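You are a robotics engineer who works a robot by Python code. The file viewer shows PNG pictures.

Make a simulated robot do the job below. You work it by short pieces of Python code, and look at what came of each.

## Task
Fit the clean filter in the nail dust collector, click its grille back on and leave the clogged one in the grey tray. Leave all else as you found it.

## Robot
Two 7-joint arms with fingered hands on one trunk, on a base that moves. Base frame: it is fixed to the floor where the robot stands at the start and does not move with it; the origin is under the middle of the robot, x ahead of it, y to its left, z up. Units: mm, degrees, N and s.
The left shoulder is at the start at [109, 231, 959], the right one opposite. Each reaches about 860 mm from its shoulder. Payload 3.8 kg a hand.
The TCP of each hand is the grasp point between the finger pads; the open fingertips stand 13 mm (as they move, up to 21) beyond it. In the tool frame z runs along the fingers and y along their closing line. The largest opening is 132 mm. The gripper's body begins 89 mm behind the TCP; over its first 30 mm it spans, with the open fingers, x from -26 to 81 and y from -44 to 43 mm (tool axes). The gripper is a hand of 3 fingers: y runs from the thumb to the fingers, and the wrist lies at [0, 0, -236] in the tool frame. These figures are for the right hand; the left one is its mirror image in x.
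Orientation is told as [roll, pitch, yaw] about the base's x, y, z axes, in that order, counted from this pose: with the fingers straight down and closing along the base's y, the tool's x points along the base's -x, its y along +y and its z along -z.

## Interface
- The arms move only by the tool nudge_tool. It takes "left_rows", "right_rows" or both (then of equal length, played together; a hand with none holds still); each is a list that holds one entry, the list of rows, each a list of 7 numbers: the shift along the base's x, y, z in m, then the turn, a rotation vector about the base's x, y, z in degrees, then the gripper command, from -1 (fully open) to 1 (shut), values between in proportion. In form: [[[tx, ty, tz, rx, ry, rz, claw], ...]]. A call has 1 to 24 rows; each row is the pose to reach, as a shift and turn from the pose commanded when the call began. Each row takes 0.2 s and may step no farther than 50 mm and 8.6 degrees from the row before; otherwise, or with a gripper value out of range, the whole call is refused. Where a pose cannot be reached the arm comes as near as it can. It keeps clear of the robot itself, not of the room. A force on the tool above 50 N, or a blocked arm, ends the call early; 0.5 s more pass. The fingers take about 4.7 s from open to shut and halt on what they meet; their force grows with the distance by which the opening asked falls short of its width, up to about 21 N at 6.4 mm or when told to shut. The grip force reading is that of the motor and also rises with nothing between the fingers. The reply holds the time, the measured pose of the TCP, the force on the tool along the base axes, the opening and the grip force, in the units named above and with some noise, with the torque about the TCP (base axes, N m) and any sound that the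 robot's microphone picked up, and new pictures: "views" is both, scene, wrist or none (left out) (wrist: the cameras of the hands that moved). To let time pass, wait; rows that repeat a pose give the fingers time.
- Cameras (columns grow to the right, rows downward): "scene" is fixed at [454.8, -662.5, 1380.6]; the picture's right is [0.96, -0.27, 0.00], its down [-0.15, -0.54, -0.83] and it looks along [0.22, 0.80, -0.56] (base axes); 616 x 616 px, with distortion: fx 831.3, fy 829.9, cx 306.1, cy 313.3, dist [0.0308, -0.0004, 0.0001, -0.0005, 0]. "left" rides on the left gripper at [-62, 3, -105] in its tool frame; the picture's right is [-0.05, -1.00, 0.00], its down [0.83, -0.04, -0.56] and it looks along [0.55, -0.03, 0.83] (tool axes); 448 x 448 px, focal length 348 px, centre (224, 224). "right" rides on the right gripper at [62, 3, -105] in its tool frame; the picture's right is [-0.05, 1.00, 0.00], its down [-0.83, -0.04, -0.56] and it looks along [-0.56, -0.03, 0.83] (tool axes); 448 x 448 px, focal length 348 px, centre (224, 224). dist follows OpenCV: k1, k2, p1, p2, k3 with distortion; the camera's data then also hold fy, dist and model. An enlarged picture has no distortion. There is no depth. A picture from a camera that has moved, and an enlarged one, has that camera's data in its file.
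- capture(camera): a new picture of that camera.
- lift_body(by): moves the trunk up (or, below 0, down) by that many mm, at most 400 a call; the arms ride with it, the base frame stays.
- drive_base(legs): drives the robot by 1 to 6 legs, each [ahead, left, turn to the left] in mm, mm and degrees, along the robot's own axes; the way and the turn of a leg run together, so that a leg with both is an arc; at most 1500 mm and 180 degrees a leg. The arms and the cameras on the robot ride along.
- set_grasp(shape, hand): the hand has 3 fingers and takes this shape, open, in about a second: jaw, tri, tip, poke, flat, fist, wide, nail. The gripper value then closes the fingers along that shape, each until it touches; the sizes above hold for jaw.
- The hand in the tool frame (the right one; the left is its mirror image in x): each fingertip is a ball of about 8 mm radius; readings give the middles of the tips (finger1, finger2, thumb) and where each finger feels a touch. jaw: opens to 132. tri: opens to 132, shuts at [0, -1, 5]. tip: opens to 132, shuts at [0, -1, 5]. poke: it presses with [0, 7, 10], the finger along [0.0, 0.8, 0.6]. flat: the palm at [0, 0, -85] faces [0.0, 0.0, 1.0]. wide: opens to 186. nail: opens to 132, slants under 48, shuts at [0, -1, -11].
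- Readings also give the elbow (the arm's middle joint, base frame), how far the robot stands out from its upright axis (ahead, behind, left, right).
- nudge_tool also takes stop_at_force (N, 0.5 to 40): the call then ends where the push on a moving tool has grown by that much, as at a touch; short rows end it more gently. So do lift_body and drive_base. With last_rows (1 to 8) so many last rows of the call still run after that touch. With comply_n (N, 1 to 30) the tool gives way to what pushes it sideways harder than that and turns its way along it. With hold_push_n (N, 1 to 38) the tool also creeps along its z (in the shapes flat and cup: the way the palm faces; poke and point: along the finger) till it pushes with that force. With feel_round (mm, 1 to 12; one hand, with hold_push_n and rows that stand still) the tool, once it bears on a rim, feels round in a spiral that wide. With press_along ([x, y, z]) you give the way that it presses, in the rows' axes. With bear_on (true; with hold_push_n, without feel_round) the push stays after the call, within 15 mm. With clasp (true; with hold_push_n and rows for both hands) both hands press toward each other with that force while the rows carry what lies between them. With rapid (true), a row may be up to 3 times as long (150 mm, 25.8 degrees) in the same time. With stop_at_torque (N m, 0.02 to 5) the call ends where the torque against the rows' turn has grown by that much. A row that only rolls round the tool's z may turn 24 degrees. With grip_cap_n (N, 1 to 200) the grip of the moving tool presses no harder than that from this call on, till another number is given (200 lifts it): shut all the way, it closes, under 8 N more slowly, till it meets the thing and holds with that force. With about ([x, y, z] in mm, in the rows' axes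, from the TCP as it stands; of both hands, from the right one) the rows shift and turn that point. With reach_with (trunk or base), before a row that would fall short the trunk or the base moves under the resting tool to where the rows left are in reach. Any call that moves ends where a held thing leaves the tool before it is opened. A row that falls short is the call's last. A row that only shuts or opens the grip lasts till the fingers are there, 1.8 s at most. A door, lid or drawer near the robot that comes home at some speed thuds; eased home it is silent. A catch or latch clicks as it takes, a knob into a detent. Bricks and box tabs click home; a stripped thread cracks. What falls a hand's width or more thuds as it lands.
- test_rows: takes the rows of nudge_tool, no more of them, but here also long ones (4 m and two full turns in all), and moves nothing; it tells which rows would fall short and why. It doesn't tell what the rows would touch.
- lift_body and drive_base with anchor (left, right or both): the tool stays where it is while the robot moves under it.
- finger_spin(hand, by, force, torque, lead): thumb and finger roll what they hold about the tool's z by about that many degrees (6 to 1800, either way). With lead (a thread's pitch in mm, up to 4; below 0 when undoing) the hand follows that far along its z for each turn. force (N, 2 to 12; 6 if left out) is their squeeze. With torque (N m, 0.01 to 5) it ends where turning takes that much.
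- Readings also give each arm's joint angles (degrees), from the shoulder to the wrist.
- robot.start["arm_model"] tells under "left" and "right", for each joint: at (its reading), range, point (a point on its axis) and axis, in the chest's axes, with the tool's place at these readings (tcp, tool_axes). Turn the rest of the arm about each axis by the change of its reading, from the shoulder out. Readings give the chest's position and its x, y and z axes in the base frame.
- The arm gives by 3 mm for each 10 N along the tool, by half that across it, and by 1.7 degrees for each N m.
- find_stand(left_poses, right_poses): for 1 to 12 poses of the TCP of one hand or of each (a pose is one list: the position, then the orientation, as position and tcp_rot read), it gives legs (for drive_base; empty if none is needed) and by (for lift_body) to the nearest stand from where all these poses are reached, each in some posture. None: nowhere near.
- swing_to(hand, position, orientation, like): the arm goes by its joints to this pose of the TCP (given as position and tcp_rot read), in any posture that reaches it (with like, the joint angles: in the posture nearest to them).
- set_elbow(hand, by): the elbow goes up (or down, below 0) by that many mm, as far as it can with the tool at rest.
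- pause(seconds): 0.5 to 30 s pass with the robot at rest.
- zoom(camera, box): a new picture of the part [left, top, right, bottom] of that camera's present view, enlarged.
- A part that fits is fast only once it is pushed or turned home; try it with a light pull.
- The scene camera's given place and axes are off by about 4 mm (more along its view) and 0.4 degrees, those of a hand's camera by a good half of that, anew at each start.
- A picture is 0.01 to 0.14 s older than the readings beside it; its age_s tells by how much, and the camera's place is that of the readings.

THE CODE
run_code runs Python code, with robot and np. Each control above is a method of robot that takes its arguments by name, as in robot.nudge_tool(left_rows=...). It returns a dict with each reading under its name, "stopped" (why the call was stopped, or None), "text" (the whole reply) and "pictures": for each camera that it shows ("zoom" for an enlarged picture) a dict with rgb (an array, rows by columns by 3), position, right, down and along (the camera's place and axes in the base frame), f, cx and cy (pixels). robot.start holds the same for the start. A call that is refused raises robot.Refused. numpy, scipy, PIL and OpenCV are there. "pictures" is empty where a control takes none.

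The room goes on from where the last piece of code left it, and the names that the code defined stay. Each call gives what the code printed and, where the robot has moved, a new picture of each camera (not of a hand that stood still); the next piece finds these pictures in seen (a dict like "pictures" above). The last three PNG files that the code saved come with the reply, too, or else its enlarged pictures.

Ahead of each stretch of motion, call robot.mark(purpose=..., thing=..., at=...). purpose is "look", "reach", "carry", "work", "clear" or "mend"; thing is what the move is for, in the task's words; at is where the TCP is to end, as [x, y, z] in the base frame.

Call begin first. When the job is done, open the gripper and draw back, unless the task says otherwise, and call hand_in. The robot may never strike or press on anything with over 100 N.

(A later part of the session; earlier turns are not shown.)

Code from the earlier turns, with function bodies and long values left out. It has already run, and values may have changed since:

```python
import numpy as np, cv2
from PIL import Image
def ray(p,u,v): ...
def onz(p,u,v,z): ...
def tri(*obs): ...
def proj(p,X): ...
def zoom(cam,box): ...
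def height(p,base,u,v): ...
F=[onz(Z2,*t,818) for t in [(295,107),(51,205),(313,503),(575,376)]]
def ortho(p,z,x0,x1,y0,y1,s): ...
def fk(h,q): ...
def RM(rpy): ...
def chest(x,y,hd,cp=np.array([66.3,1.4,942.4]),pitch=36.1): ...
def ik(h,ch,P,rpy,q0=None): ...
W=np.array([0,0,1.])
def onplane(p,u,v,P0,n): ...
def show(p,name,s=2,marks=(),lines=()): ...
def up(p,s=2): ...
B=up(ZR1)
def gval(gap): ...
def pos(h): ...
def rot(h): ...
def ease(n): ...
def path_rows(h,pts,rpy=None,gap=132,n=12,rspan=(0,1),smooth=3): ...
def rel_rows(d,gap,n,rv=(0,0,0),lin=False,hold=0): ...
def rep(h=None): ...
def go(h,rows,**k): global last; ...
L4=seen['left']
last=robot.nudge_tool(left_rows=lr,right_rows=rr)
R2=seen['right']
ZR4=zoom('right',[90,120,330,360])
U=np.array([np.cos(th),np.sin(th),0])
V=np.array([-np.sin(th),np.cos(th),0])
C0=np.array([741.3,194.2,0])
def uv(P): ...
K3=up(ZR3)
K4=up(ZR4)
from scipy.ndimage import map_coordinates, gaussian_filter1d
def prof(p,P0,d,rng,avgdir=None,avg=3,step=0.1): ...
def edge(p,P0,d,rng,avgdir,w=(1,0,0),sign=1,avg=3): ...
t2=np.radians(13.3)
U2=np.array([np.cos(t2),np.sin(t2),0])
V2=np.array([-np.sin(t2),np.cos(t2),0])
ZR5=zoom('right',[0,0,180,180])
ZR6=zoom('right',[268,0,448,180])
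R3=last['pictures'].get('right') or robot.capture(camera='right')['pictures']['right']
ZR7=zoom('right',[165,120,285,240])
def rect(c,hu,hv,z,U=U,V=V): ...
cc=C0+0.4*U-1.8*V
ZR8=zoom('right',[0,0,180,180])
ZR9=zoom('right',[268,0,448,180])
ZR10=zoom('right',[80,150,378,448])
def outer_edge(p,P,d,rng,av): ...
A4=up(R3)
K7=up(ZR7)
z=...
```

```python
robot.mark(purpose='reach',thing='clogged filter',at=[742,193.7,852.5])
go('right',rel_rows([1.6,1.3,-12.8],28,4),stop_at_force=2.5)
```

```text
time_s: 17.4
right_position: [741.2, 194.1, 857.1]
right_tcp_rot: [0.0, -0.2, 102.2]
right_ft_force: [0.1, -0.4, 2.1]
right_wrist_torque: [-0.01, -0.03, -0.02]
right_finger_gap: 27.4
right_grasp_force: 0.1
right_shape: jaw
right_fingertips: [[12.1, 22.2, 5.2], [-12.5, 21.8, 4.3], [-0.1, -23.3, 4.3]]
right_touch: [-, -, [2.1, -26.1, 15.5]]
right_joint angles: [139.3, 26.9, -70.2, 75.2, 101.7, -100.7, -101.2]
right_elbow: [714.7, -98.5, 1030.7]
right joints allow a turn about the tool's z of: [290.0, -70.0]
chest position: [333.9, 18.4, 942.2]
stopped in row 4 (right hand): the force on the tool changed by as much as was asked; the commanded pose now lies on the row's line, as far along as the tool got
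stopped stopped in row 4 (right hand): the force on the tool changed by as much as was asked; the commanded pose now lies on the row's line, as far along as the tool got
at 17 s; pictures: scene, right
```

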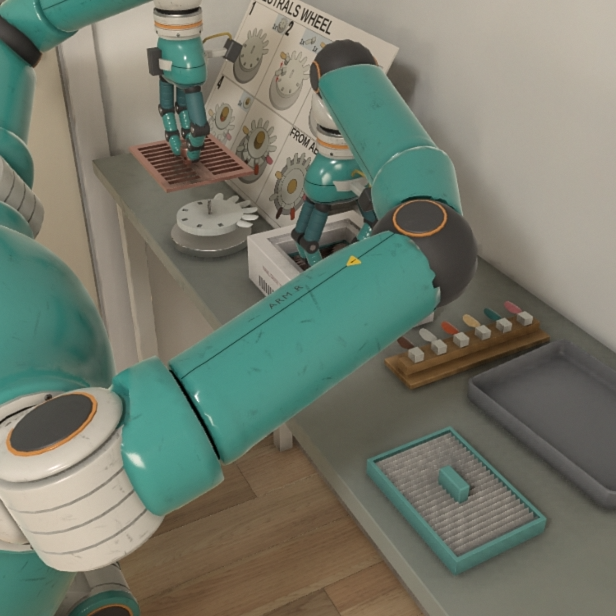

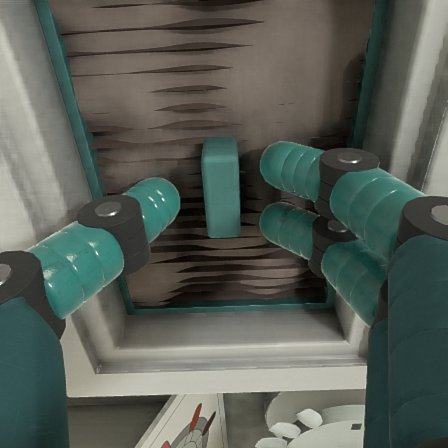

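```python
R4=seen['right'];P4r=pos('right')
robot.mark(purpose='reach',thing='clogged filter',at=list(P4r))
go('right',[[[0.0002,0,0.0002,0,0,0,1.0]]*2])
ZR11=zoom('right',[145,115,305,275]);show(ZR11,'a.png')
```

```text
time_s: 18.9
right_position: [741.3, 194.0, 856.6]
right_tcp_rot: [0.0, -0.2, 102.2]
right_ft_force: [0.3, -0.5, -0.8]
right_wrist_torque: [0.03, 0.0, 0.0]
right_finger_gap: 9.3
right_grasp_force: 21.6
right_shape: jaw
right_fingertips: [[11.8, 12.3, 5.3], [-12.2, 11.9, 5.6], [-0.6, -12.6, 3.1]]
right_touch: [[11.7, 6.0, 5.1], [-10.4, 6.0, 5.0], [0.2, -6.1, 4.2]]
right_joint angles: [139.2, 26.9, -70.2, 75.2, 101.7, -100.7, -101.2]
right_elbow: [719.3, -99.4, 1030.4]
right joints allow a turn about the tool's z of: [290.0, -70.0]
chest position: [334.0, 18.4, 942.2]
stopped None
at 19 s; pictures: scene, right, a.png
```

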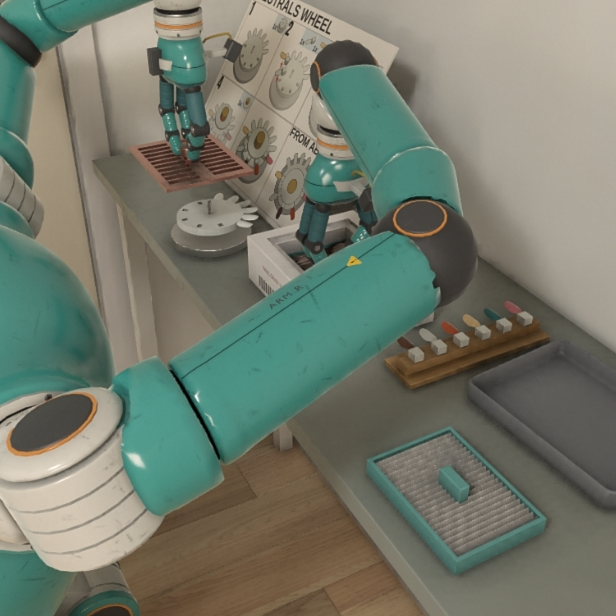

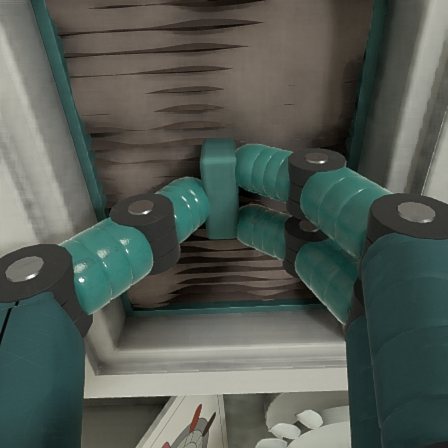

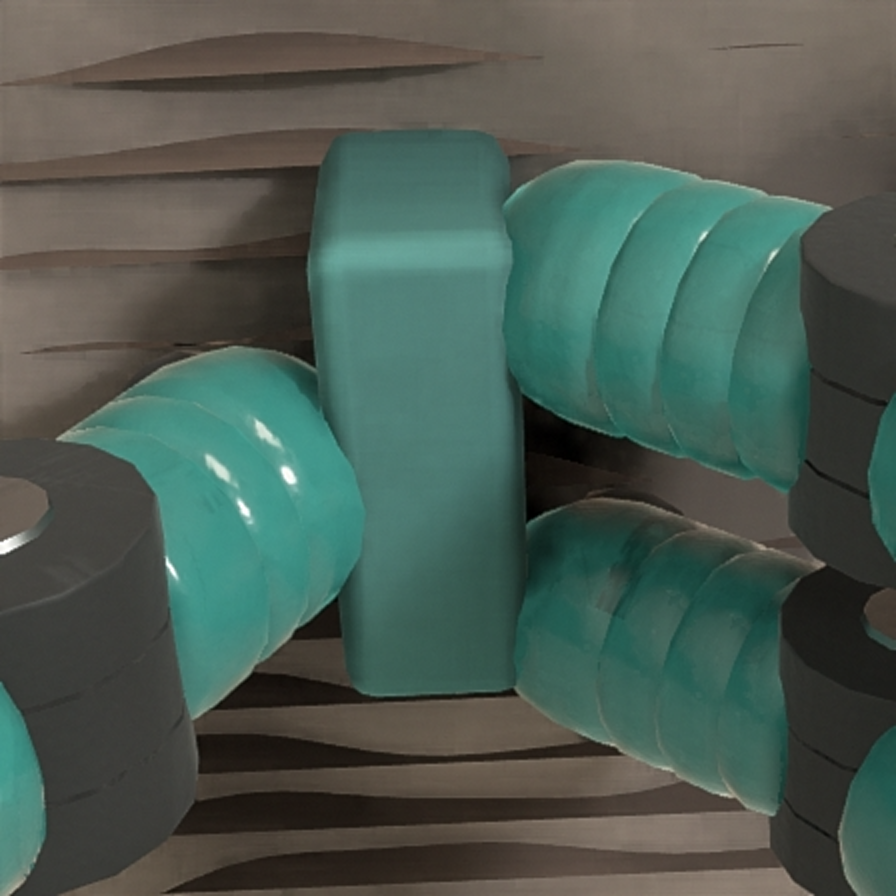

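```python
R5=seen['right'];FP=pos('right');FR=rot('right');ZR12=zoom('right',[80,150,378,448])
robot.mark(purpose='carry',thing='clogged filter',at=list(FP+[0,0,62]))
go('right',rel_rows([0,0,62],0,9))
```

```text
time_s: 21.0
right_position: [741.2, 193.0, 918.2]
right_tcp_rot: [0.0, -0.2, 102.2]
right_ft_force: [0.5, -0.4, -0.6]
right_wrist_torque: [-0.02, 0.0, -0.02]
right_finger_gap: 9.3
right_grasp_force: 20.8
right_shape: jaw
right_fingertips: [[11.8, 12.3, 5.3], [-12.2, 11.9, 5.6], [-0.6, -12.6, 3.1]]
right_touch: [[11.8, 6.0, 5.1], [-10.4, 6.0, 5.8], [-0.2, -5.8, 4.9]]
right_joint angles: [147.1, 26.7, -71.5, 68.4, 107.9, -103.9, -104.7]
right_elbow: [700.1, -90.5, 1073.2]
right joints allow a turn about the tool's z of: [290.0, -70.0]
chest position: [333.9, 18.4, 942.1]
stopped None
at 21 s; pictures: scene, right, 047_zoom.png
```

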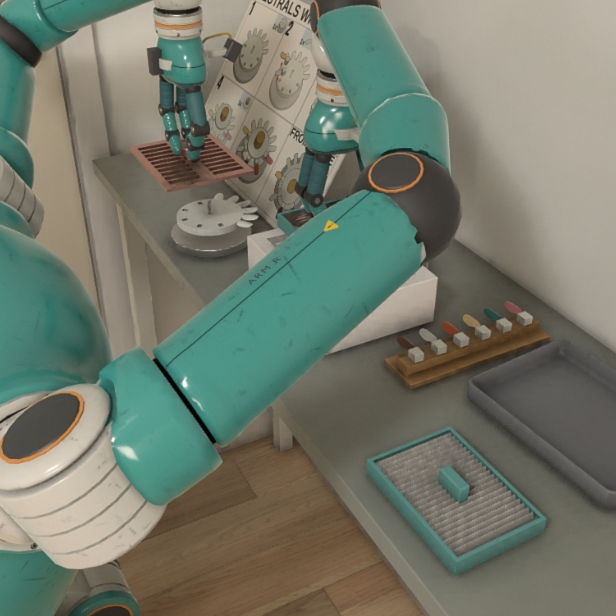

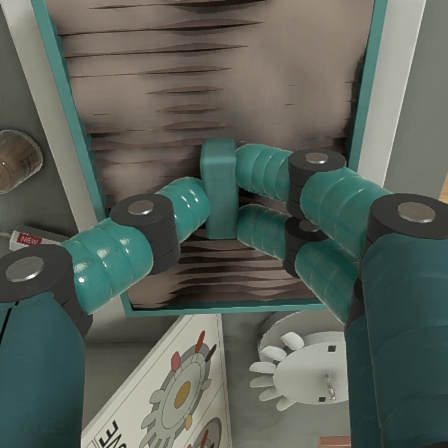

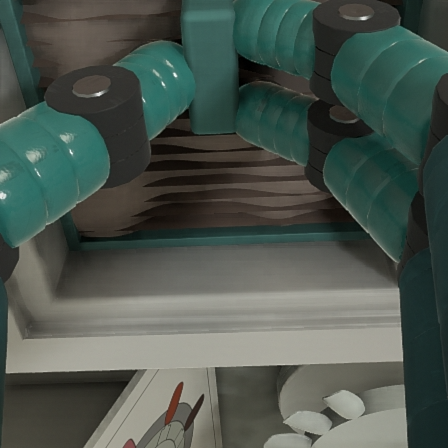

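```python
R6=seen['right'];P6=pos('right')
ZO=[zoom('right',[0,0,180,180]),zoom('right',[268,0,448,180]),zoom('right',[110,200,350,440])]
rows=path_rows('right',[[880,-60,922],[909,-106,915],[909,-106,852]],[0,0,106.9],gap=0,n=17)
t=robot.test_rows(right_rows=rows)['text'];print(t)
if t.startswith('every row'):
    robot.mark(purpose='carry',thing='clogged filter',at=[909,-106,839])
    go('right',rows)
    Image.fromarray(zoom('scene',[416,300,616,520])['rgb']).save('a.png')
```

```text
every row is in reach
right fingertips at the last pose, as now bent (base frame): [[901.0, -121.0, 848.0], [894.0, -98.0, 847.0], [920.0, -102.0, 850.0]]
time_s: 24.9
right_position: [908.0, -106.5, 851.9]
right_tcp_rot: [0.0, 0.1, 107.2]
right_ft_force: [-0.8, -0.2, -0.8]
right_wrist_torque: [-0.02, 0.01, -0.02]
right_finger_gap: 9.3
right_grasp_force: 20.8
right_shape: jaw
right_fingertips: [[11.8, 12.3, 5.3], [-12.2, 11.9, 5.6], [-0.6, -12.6, 3.1]]
right_touch: [[12.8, 6.1, 4.5], [-9.9, 5.8, 5.4], [0.4, -6.6, 4.0]]
right_joint angles: [134.1, 67.2, -79.3, 79.3, 103.4, -99.3, -144.1]
right_elbow: [710.3, -320.4, 1035.5]
right joints allow a turn about the tool's z of: [320.0, -30.0]
chest position: [334.0, 18.5, 942.3]
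stopped None
at 25 s; pictures: scene, right, a.png
```

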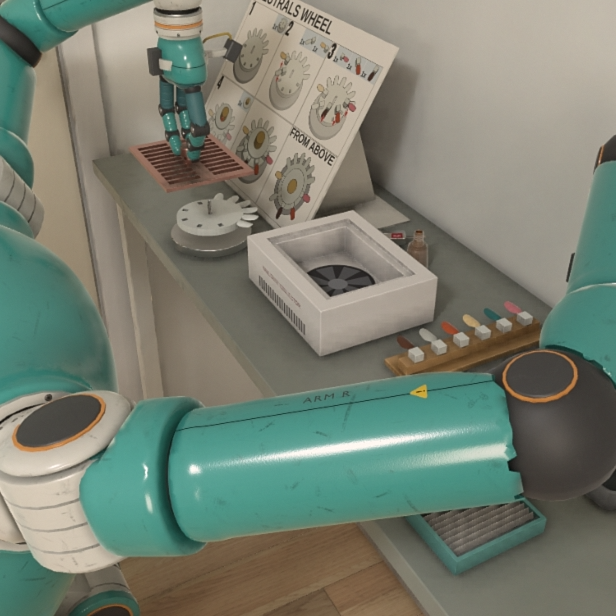

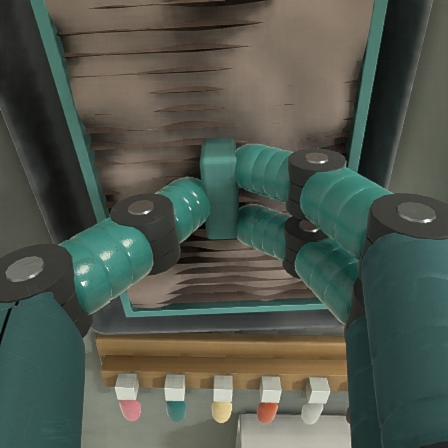

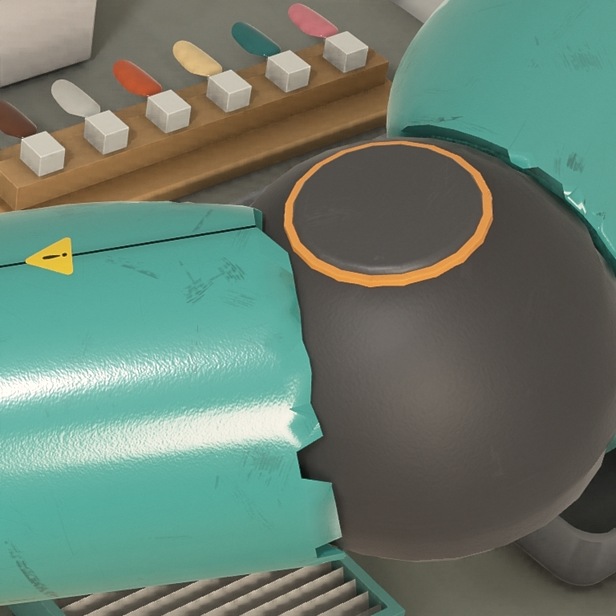

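```python
Z9=zoom('scene',[235,190,450,370]);Image.fromarray(Z9['rgb']).save('a.png')
Z10=zoom('scene',[265,190,415,320]);Image.fromarray(Z10['rgb']).save('b.png')
robot.mark(purpose='carry',thing='clogged filter',at=[908,-106,838])
go('right',rel_rows([0,0,-19],0,8,lin=True),stop_at_force=2)
```

```text
time_s: 27.1
right_position: [907.6, -104.4, 835.9]
right_tcp_rot: [0.0, 0.1, 107.2]
right_ft_force: [0.5, -0.9, 0.8]
right_wrist_torque: [0.01, 0.04, 0.0]
right_finger_gap: 9.5
right_grasp_force: 20.5
right_shape: jaw
right_fingertips: [[11.8, 12.3, 5.3], [-11.8, 10.8, 5.3], [-0.6, -12.6, 3.1]]
right_touch: [[11.7, 6.3, 5.5], [-11.6, 6.0, 5.5], [0.1, -5.9, 4.3]]
right_joint angles: [134.0, 67.5, -81.9, 80.5, 103.9, -96.4, -143.9]
right_elbow: [708.0, -323.1, 1032.0]
right joints allow a turn about the tool's z of: [320.0, -30.0]
chest position: [334.1, 18.4, 941.7]
stopped in row 8 (right hand): the force on the tool changed by as much as was asked; the commanded pose now lies on the row's line, as far along as the tool got
stopped stopped in row 8 (right hand): the force on the tool changed by as much as was asked; the commanded pose now lies on the row's line, as far along as the tool got
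at 27 s; pictures: scene, right, a.png, b.png
```

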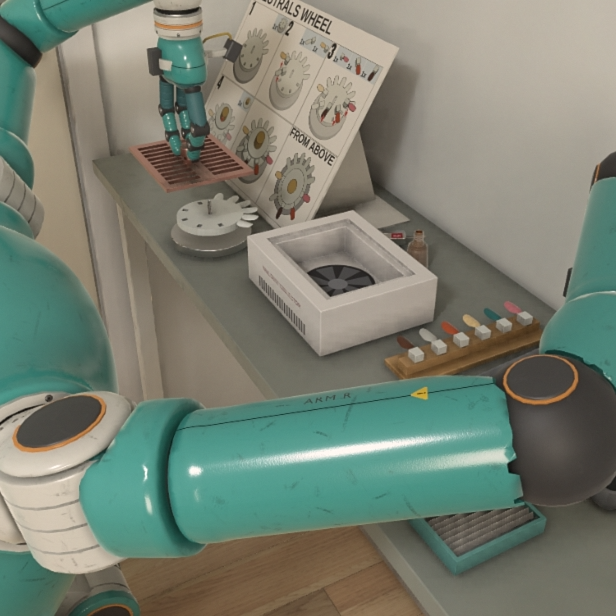

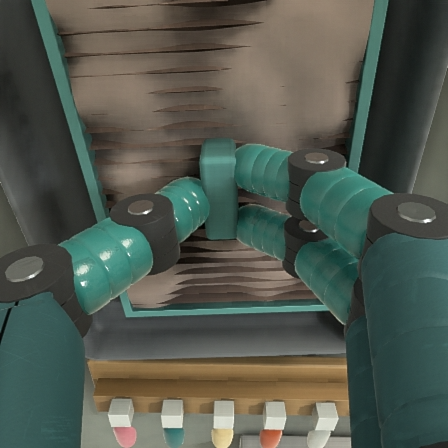

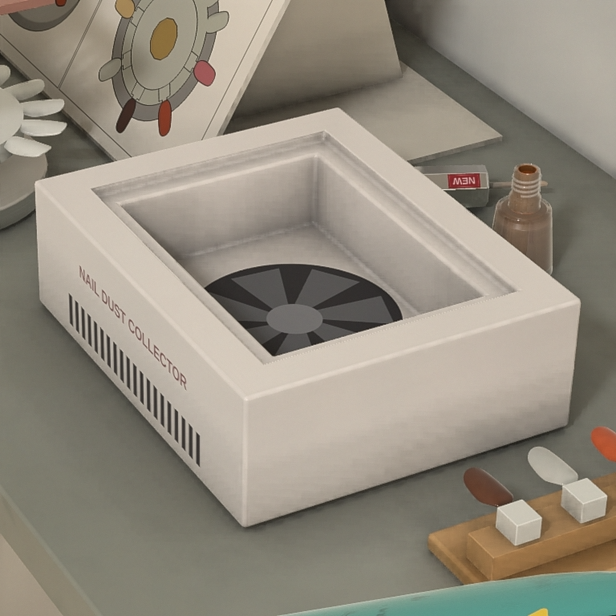

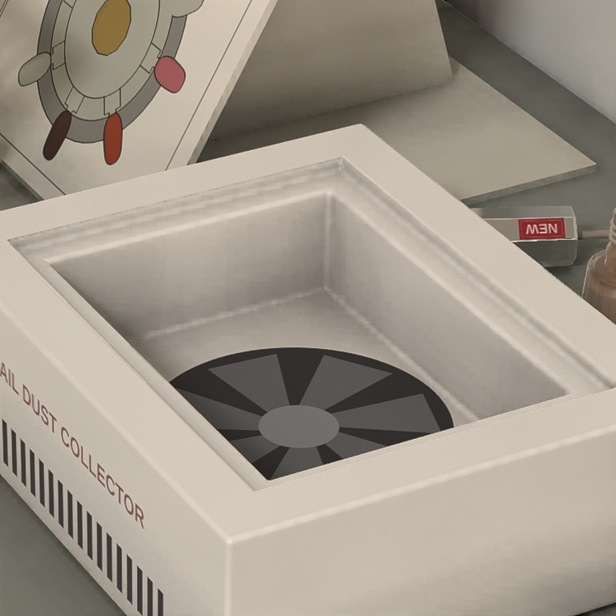

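```python
robot.mark(purpose='clear',thing='clogged filter',at=list(pos('right')))
go('right',[[[0,0,0,0,0,0,gval(26)]]])
rows=path_rows('right',[[907,-105,905],[737,-168.7,905],[737,-168.7,850]],[0,0,103.3],gap=26,n=13)
t=robot.test_rows(right_rows=rows)['text'];print(t)
if t.startswith('every row'):
    robot.mark(purpose='reach',thing='clean filter',at=[737,-168.7,850])
    go('right',rows)
    R7=robot.capture(camera='right')['pictures']['right']
    cf=np.array([737,-168.7,0])
    show(R7,'a.png',lines=[rect(cf,50,70,818.5,U2,V2),rect(cf,6,16,832,U2,V2)])
    ZR13=zoom('right',[145,100,305,260]);show(ZR13,'b.png',lines=[rect(cf,6,16,832,U2,V2)])
```

```text
time_s: 28.6
right_position: [907.6, -104.3, 835.8]
right_tcp_rot: [0.0, 0.1, 107.2]
right_ft_force: [-0.5, 0.4, -0.6]
right_mean force: [-0.13, -0.04, 1.0]
right_wrist_torque: [-0.02, 0.02, 0.01]
right_finger_gap: 25.5
right_grasp_force: 0.0
right_shape: jaw
right_fingertips: [[11.4, 16.8, 3.9], [-11.9, 17.2, 4.3], [-0.1, -18.8, 2.6]]
right_joint angles: [134.0, 67.5, -81.9, 80.6, 103.8, -96.4, -143.9]
right_elbow: [708.0, -323.1, 1032.0]
right joints allow a turn about the tool's z of: [320.0, -30.0]
chest position: [334.1, 18.5, 941.7]
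stopped None

every row is in reach
right fingertips at the last pose, as now bent (base frame): [[724.0, -186.0, 846.0], [719.0, -162.0, 846.0], [757.0, -166.0, 847.0]]
time_s: 31.6
right_position: [737.6, -169.0, 850.2]
right_tcp_rot: [0.0, 0.4, 103.4]
right_ft_force: [-0.5, 0.2, 0.3]
right_wrist_torque: [0.03, 0.0, -0.03]
right_finger_gap: 25.3
right_grasp_force: 0.1
right_shape: jaw
right_fingertips: [[12.9, 20.9, 4.6], [-11.8, 20.9, 5.0], [0.0, -22.1, 4.0]]
right_joint angles: [136.8, 93.7, -77.6, 123.5, 112.9, -96.1, -121.9]
right_elbow: [619.0, -440.5, 1047.2]
right joints allow a turn about the tool's z of: [290.0, -50.0]
chest position: [334.1, 18.5, 941.6]
stopped None
at 32 s; pictures: scene, right, a.png, b.png
```

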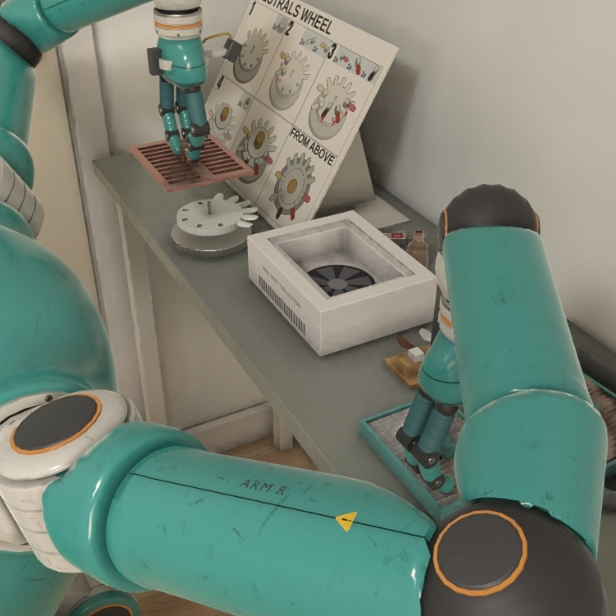

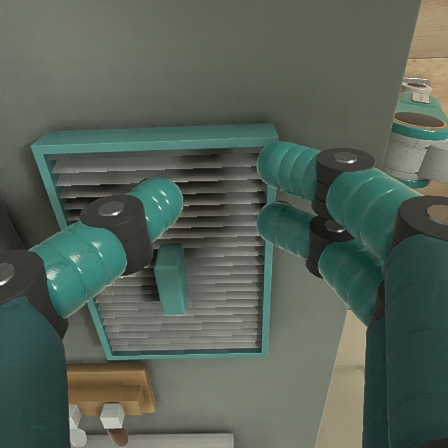

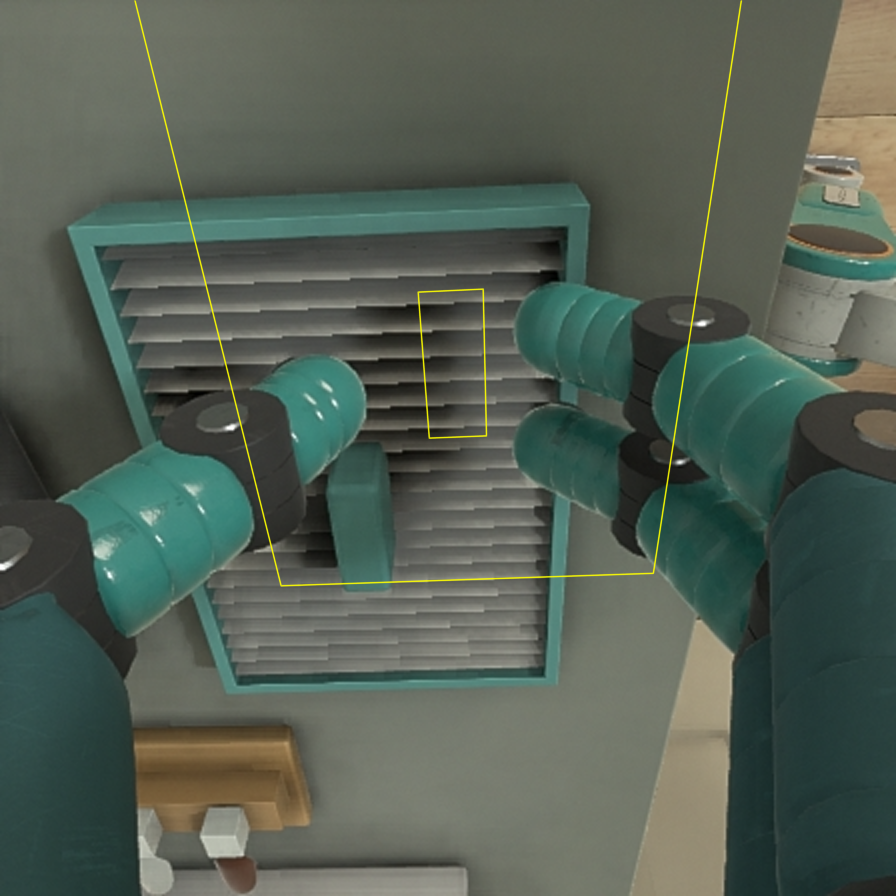

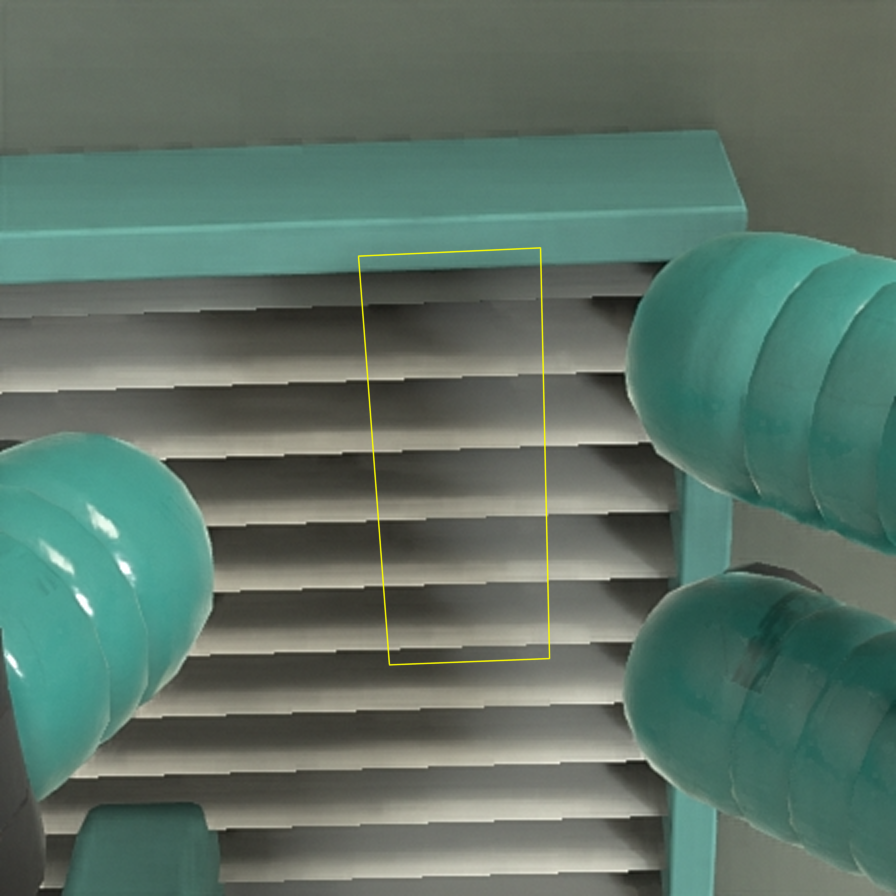

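```python
A7=up(R7)
for z in (818,819,820):
    q=[onz(A7,*t,z) for t in [(68,229),(589,205),(558,684),(226,693)]]
    print(z,np.mean(q,0),[round(np.linalg.norm(q[i]-q[i-1]),1) for i in range(4)],[round(np.degrees(np.arctan2(*(q[i]-q[i-1])[[1,0]])),1) for i in range(4)])
R8=robot.capture(camera='right')['pictures']['right']
print('change',np.abs(cv2.GaussianBlur(R8['rgb'],(5,5),0).astype(int)-cv2.GaussianBlur(R7['rgb'],(5,5),0)).max())
print('scene corner',onz(seen['scene'],360,421,818),F[1])
Image.fromarray(zoom('scene',[340,300,616,576])['rgb']).save('a.png')
# the clogged filter's place in the hand, as reference
for z in (P6[2]-15.1,P6[2]-14):
    print(z,uv(P6),[(outer_edge(ZO[0],C0+v*V+z*W,U,(46,56),V),outer_edge(ZO[1],C0+v*V+z*W,-U,(46,56),V)) for v in (-50,-20)],[outer_edge(ZO[2],C0+u*U+z*W,V,(60,76),U) for u in (-30,0,30)])
```

```text
818 [ 750.2 -120.1  818. ] [np.float64(141.8), np.float64(101.6), np.float64(141.8), np.float64(101.9)] [np.float64(-77.1), np.float64(-166.9), np.float64(103.1), np.float64(13.1)]
819 [ 750.2 -120.9  819. ] [np.float64(140.7), np.float64(100.8), np.float64(140.8), np.float64(101.1)] [np.float64(-77.1), np.float64(-166.9), np.float64(103.1), np.float64(13.1)]
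820 [ 750.1 -121.7  820. ] [np.float64(139.7), np.float64(100.1), np.float64(139.7), np.float64(100.4)] [np.float64(-77.1), np.float64(-166.9), np.float64(103.1), np.float64(13.1)]
change 95
scene corner [678.5 -64.4 818. ] [ 667.4 -118.8  818. ]
903.1 [ -0.4  -1.2 918.2] [(53.4, 50.1), (53.6, 50.0)] [71.4, 71.4, 71.8]
904.2 [ -0.4  -1.2 918.2] [(52.9, 49.7), (53.1, 49.5)] [70.2, 70.2, 70.6]
at 32 s; pictures: a.png
```

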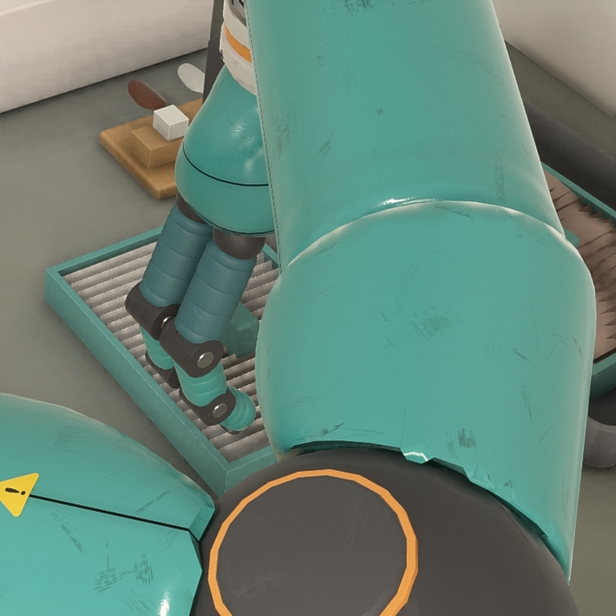

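```python
import time
r9=robot.capture(camera='right');R9=r9['pictures']['right'];print(r9['text'])
d=lambda a,b:np.abs(cv2.GaussianBlur(a['rgb'],(5,5),0).astype(int)-cv2.GaussianBlur(b['rgb'],(5,5),0)).max()
print(d(R9,R8),d(R9,R7),d(R9,seen['right']))
cf=np.array([750.1,-121.7,0])
show(R9,'a.png',lines=[rect(cf,50,70,820,U2,V2),rect(cf,6,16,834,U2,V2)])
```

```text
taken
5 93 13
at 32 s; pictures: a.png
```

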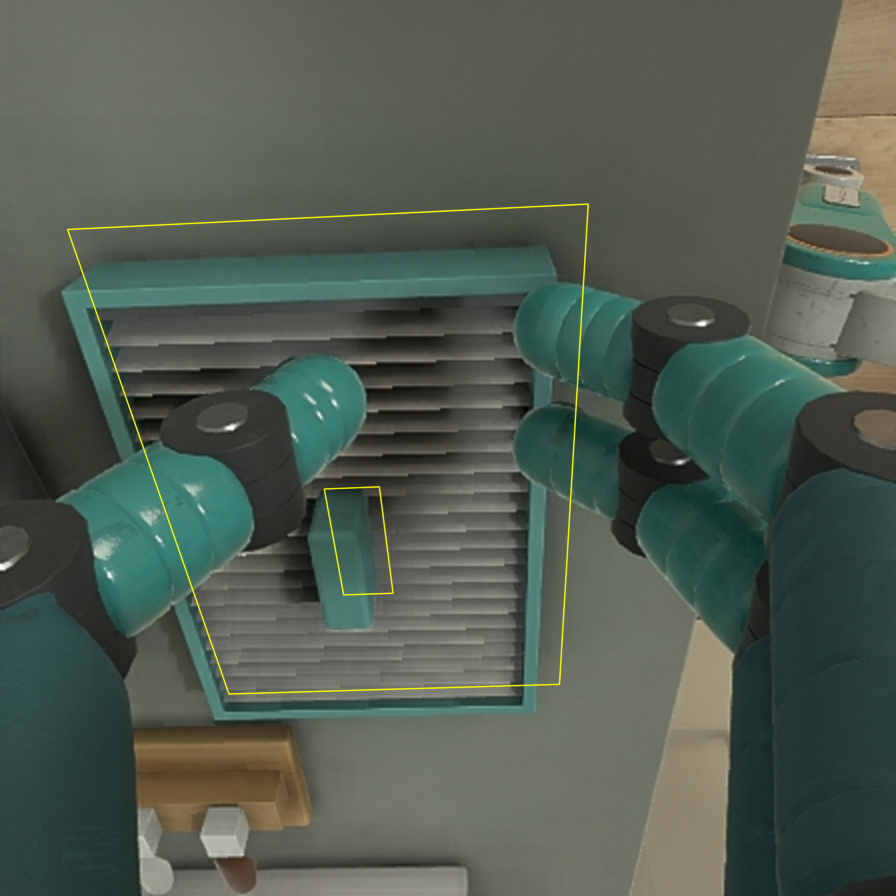

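```python
A9=up(R9)
q=[onz(A9,*t,820) for t in [(63,292),(557,275),(535,711),(215,720)]]
cf=np.mean(q,0);print(cf,[round(np.linalg.norm(q[i]-q[i-1]),1) for i in range(4)],[round(np.degrees(np.arctan2(*(q[i]-q[i-1])[[1,0]])),1) for i in range(4)])
tg=cf-1.5*U2+0.7*V2;tg[2]=844;print(tg)
robot.mark(purpose='reach',thing='clean filter',at=list(tg))
go('right',path_rows('right',[[tg[0]+3,tg[1]-20,855],[tg[0],tg[1],854],tg],[0,0,103.1],gap=26,n=7))
R10=robot.capture(camera='right')['pictures']['right']
show(R10,'a.png',lines=[rect(cf,50,70,820,U2,V2),rect(cf,6,16,834,U2,V2)])
```

```text
[ 753.1 -107.8  820. ] [np.float64(140.3), np.float64(100.0), np.float64(139.0), np.float64(100.2)] [np.float64(-77.5), np.float64(-167.4), np.float64(102.6), np.float64(13.3)]
[ 751.5 -107.4  844. ]
time_s: 33.5
right_position: [751.9, -108.6, 843.7]
right_tcp_rot: [-0.3, -0.1, 102.9]
right_ft_force: [0.6, 0.8, -0.3]
right_wrist_torque: [0.0, -0.03, 0.02]
right_finger_gap: 25.3
right_grasp_force: 0.1
right_shape: jaw
right_fingertips: [[12.9, 20.9, 4.6], [-11.8, 20.9, 5.0], [0.0, -22.1, 4.0]]
right_joint angles: [137.6, 82.2, -79.2, 118.8, 111.4, -93.6, -115.1]
right_elbow: [661.7, -395.0, 1048.1]
right joints allow a turn about the tool's z of: [290.0, -60.0]
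chest position: [334.0, 18.4, 942.1]
stopped None
at 34 s; pictures: scene, right, a.png
```

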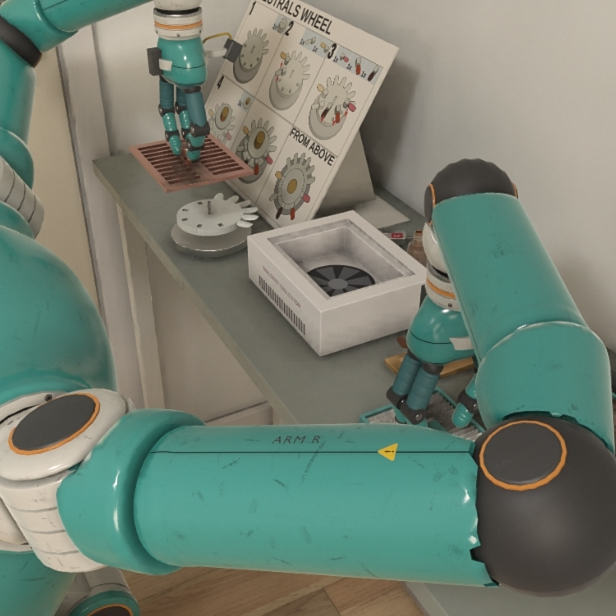

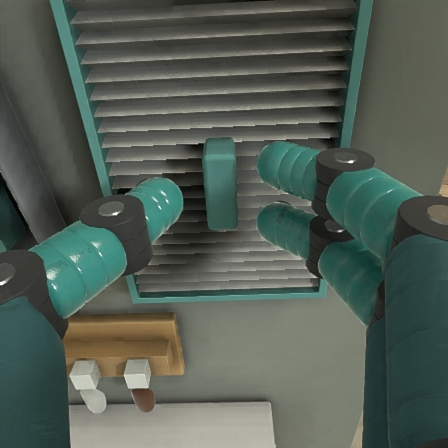

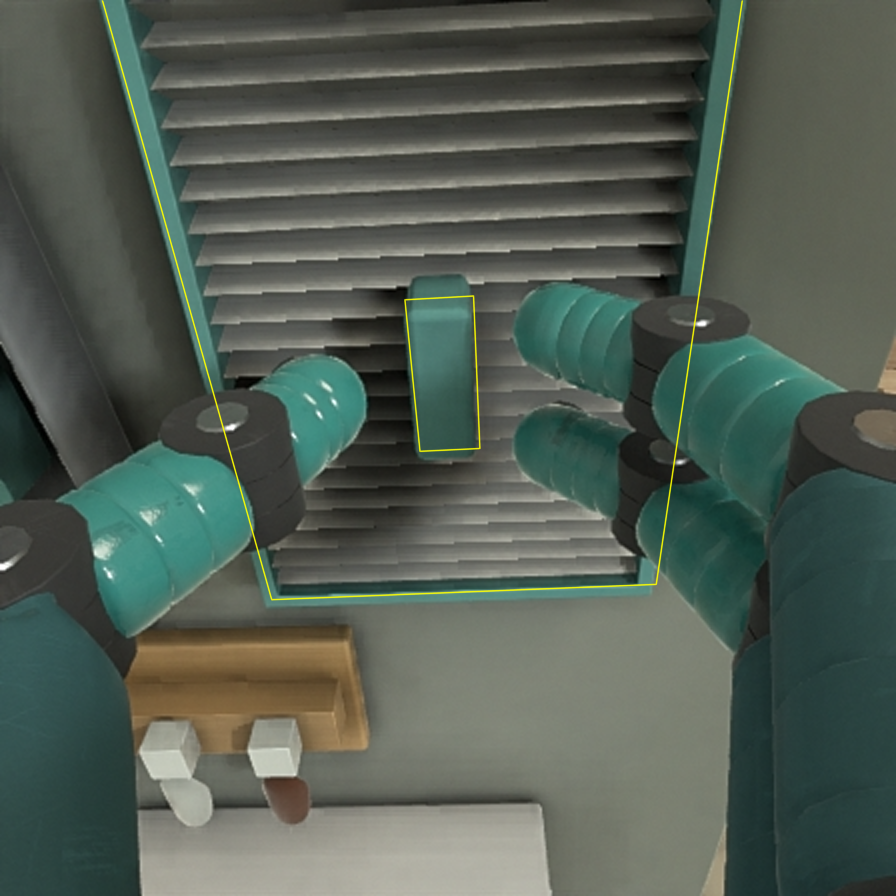

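```python
R11=robot.capture(camera='right')['pictures']['right'];print('change',d(R11,R10))
s=3.0*V2+0.2*U2+[0,0,-11.7]
robot.mark(purpose='reach',thing='clean filter',at=list(pos('right')+s))
go('right',rel_rows(s,26,4),stop_at_force=2.0)
ZR14=zoom('right',[145,115,305,275]);show(ZR14,'a.png')
```

```text
change 21
time_s: 35.1
right_position: [752.4, -104.8, 832.6]
right_tcp_rot: [-0.2, -0.1, 102.9]
right_ft_force: [-0.6, -0.9, 0.5]
right_wrist_torque: [-0.01, 0.03, -0.02]
right_finger_gap: 25.3
right_grasp_force: 0.0
right_shape: jaw
right_fingertips: [[12.9, 20.9, 4.6], [-11.8, 20.9, 5.0], [0.0, -22.1, 4.0]]
right_touch: [[13.4, 20.8, 15.1], -, -]
right_joint angles: [136.3, 81.8, -79.5, 119.5, 110.2, -92.3, -114.5]
right_elbow: [663.4, -391.6, 1048.1]
right joints allow a turn about the tool's z of: [290.0, -60.0]
chest position: [334.0, 18.4, 942.1]
stopped in row 4 (right hand): the force on the tool changed by as much as was asked; the commanded pose now lies on the row's line, as far along as the tool got
stopped stopped in row 4 (right hand): the force on the tool changed by as much as was asked; the commanded pose now lies on the row's line, as far along as the tool got
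at 35 s; pictures: scene, right, a.png
```

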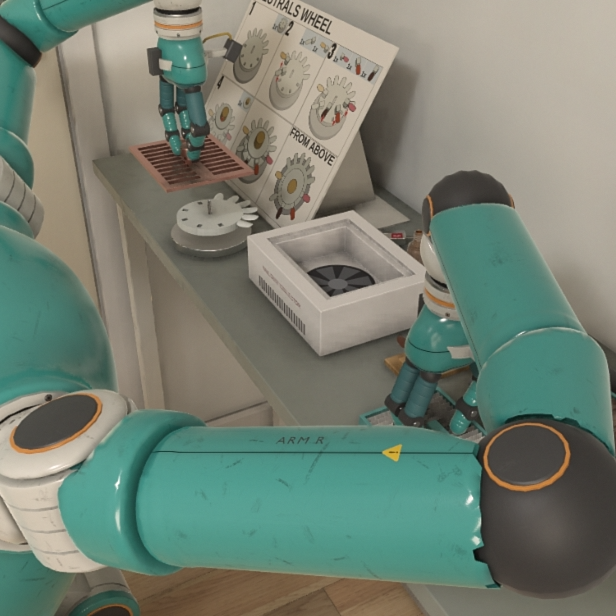

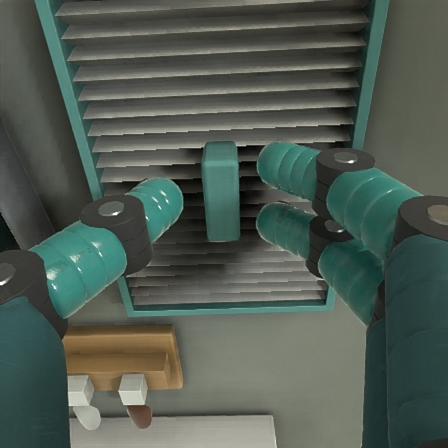

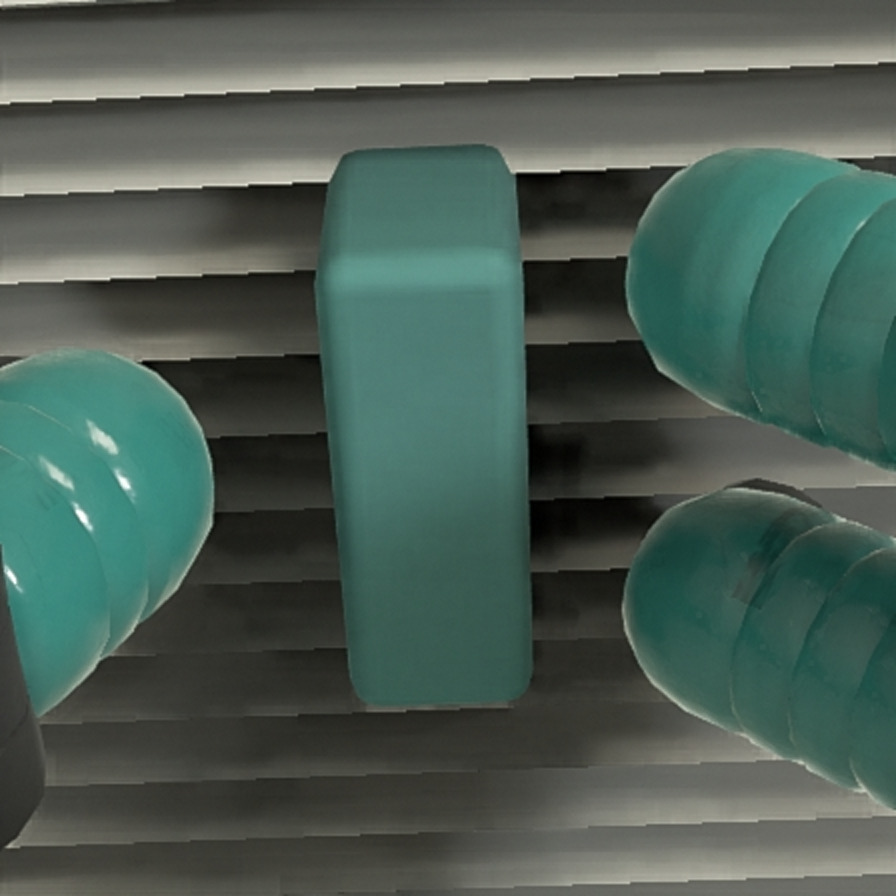

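```python
robot.mark(purpose='reach',thing='clean filter',at=list(pos('right')))
go('right',[[[0,0,0,0,0,0,1.0]]*2])
ZR15=zoom('right',[145,115,305,275]);show(ZR15,'a.png')
```

```text
time_s: 36.6
right_position: [752.2, -104.8, 832.3]
right_tcp_rot: [-0.2, -0.1, 102.9]
right_ft_force: [-0.3, 0.5, -0.1]
right_mean force: [-0.07, -0.03, 0.53]
right_wrist_torque: [-0.03, 0.03, 0.0]
right_finger_gap: 8.5
right_grasp_force: 20.7
right_shape: jaw
right_fingertips: [[12.2, 12.5, 4.5], [-12.4, 11.2, 5.6], [0.1, -12.4, 4.1]]
right_touch: [[12.2, 7.3, 5.6], [-11.3, 6.4, 4.9], [0.4, -5.1, 4.2]]
right_joint angles: [136.3, 81.8, -79.5, 119.6, 110.2, -92.3, -114.5]
right_elbow: [663.4, -391.6, 1048.1]
right joints allow a turn about the tool's z of: [290.0, -60.0]
chest position: [334.0, 18.5, 942.1]
stopped None
at 37 s; pictures: scene, right, a.png
```

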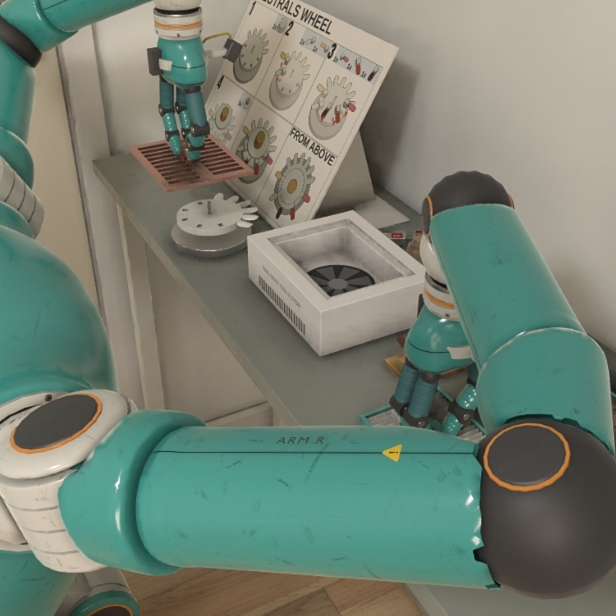

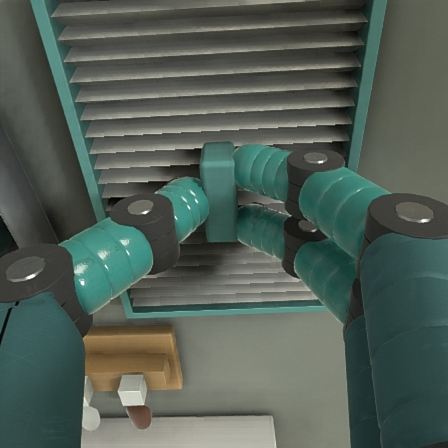

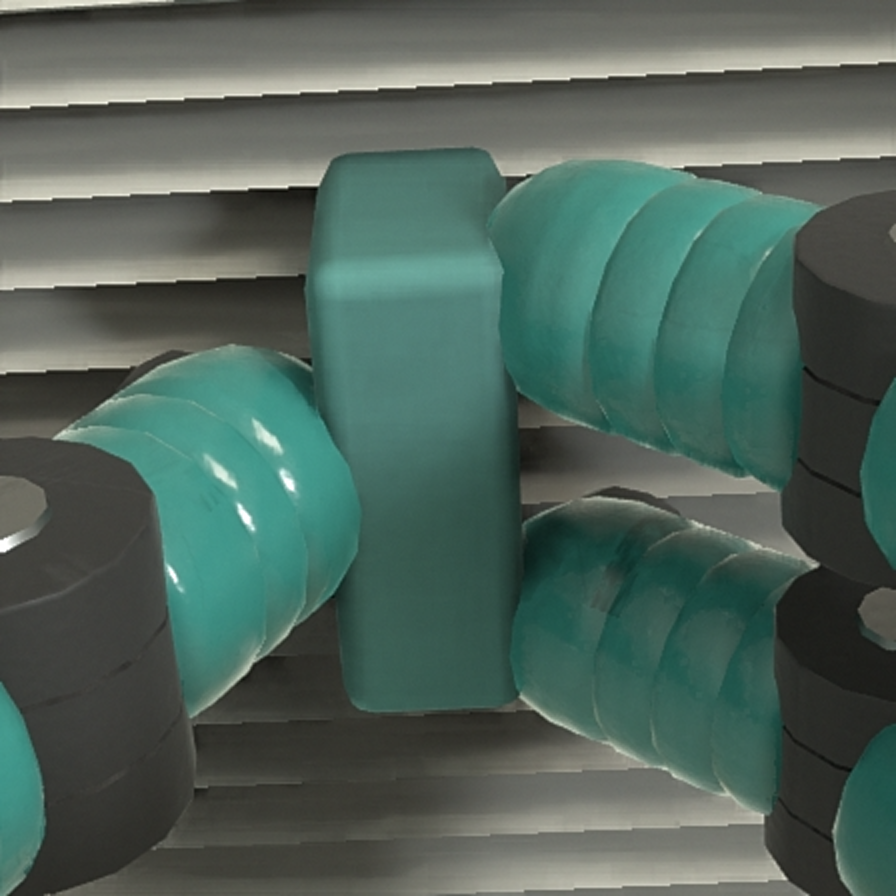

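```python
rows=path_rows('right',[[752,-105,890],[752,-100,925],[742,185,925],[741.4,192.9,908]],[0,-0.1,102.2],gap=0,n=17)
t=robot.test_rows(right_rows=rows)['text'];print(t)
if t.startswith('every row'):
    robot.mark(purpose='carry',thing='clean filter',at=[741.4,192.9,908])
    go('right',rows)
```

```text
every row is in reach
right fingertips at the last pose, as now bent (base frame): [[731.0, 178.0, 903.0], [727.0, 201.0, 903.0], [752.0, 195.0, 904.0]]
time_s: 40.5
right_position: [740.8, 191.3, 908.1]
right_tcp_rot: [0.0, -0.1, 102.5]
right_ft_force: [-0.3, 0.1, -0.1]
right_wrist_torque: [-0.01, 0.0, 0.01]
right_finger_gap: 8.4
right_grasp_force: 20.8
right_shape: jaw
right_fingertips: [[12.2, 12.5, 4.5], [-12.4, 11.2, 5.6], [-0.3, -12.4, 3.0]]
right_touch: [[12.4, 6.3, 4.9], [-10.6, 5.8, 5.1], [0.6, -5.9, 4.6]]
right_joint angles: [150.2, 28.4, -79.3, 70.5, 113.2, -98.3, -105.8]
right_elbow: [698.2, -99.3, 1089.9]
right joints allow a turn about the tool's z of: [290.0, -70.0]
chest position: [333.9, 18.4, 942.5]
stopped None
at 40 s; pictures: scene, right
```

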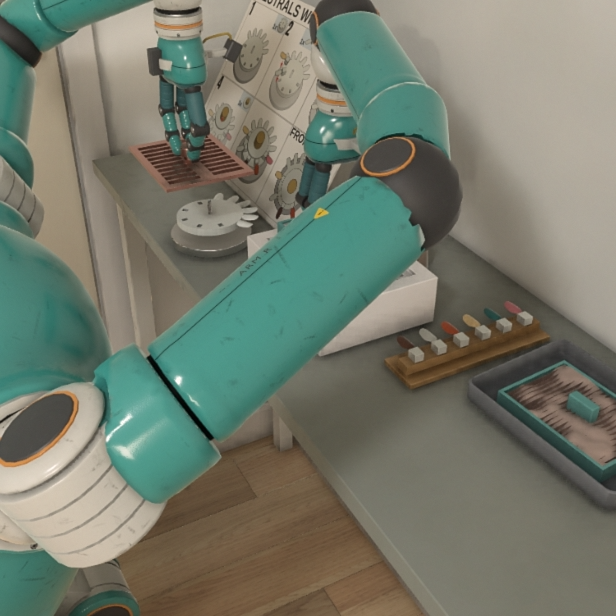

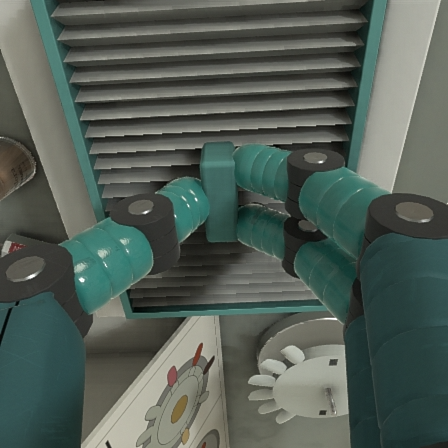

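```python
P7=pos('right')
ZN=[zoom('right',[0,0,180,180]),zoom('right',[268,0,448,180]),zoom('right',[110,200,350,440])]
def lum_edge(p,P,dv,rng,av):
    ts,c=prof(p,P,dv,rng,av,3);g=gaussian_filter1d(c.sum(1),2,order=1)
    return round(float(ts[np.nanargmin(g)]),1) if not np.isnan(g).all() else np.nan
for nm,Zs,P in (('old',ZO,P6),('new',ZN,P7)):
    z=P[2]-12
    print(nm,uv(P),[(outer_edge(Zs[0],C0+v*V+z*W,U,(46,56),V),outer_edge(Zs[1],C0+v*V+z*W,-U,(46,56),V)) for v in (-55,-20)],[outer_edge(Zs[2],C0+u*U+z*W,V,(60,76),U) for u in (-35,0,40)], outer_edge(Zs[2],C0+62*V+z*W,U,(46,56),V))
    print('  box',[(lum_edge(Zs[0],C0+v*V+867.5*W,U,(74,86),V),lum_edge(Zs[1],C0+v*V+867.5*W,-U,(74,86),V)) for v in (-45,-10)])
print('  box ref',[(lum_edge(ZR5,C0+v*V+867.5*W,U,(74,86),V),lum_edge(ZR6,C0+v*V+867.5*W,-U,(74,86),V)) for v in (-45,-10)])
print(uv(FP))
```

```text
old [ -0.4  -1.2 918.2] [(51.9, 48.5), (52.1, 48.7)] [67.7, 68.0, 68.2] 52.5
  box [(81.9, 78.5), (82.0, 78.4)]
new [ -1.1  -2.7 908.1] [(51.2, 49.3), (51.1, 49.3)] [67.2, 67.4, 68.1] 50.9
  box [(81.3, 79.2), (81.5, 79.1)]
  box ref [(80.1, 79.7), (80.3, 79.6)]
[ -0.   -0.2 856.6]
at 40 s; pictures: 083_zoom.png, 084_zoom.png, 085_zoom.png
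```

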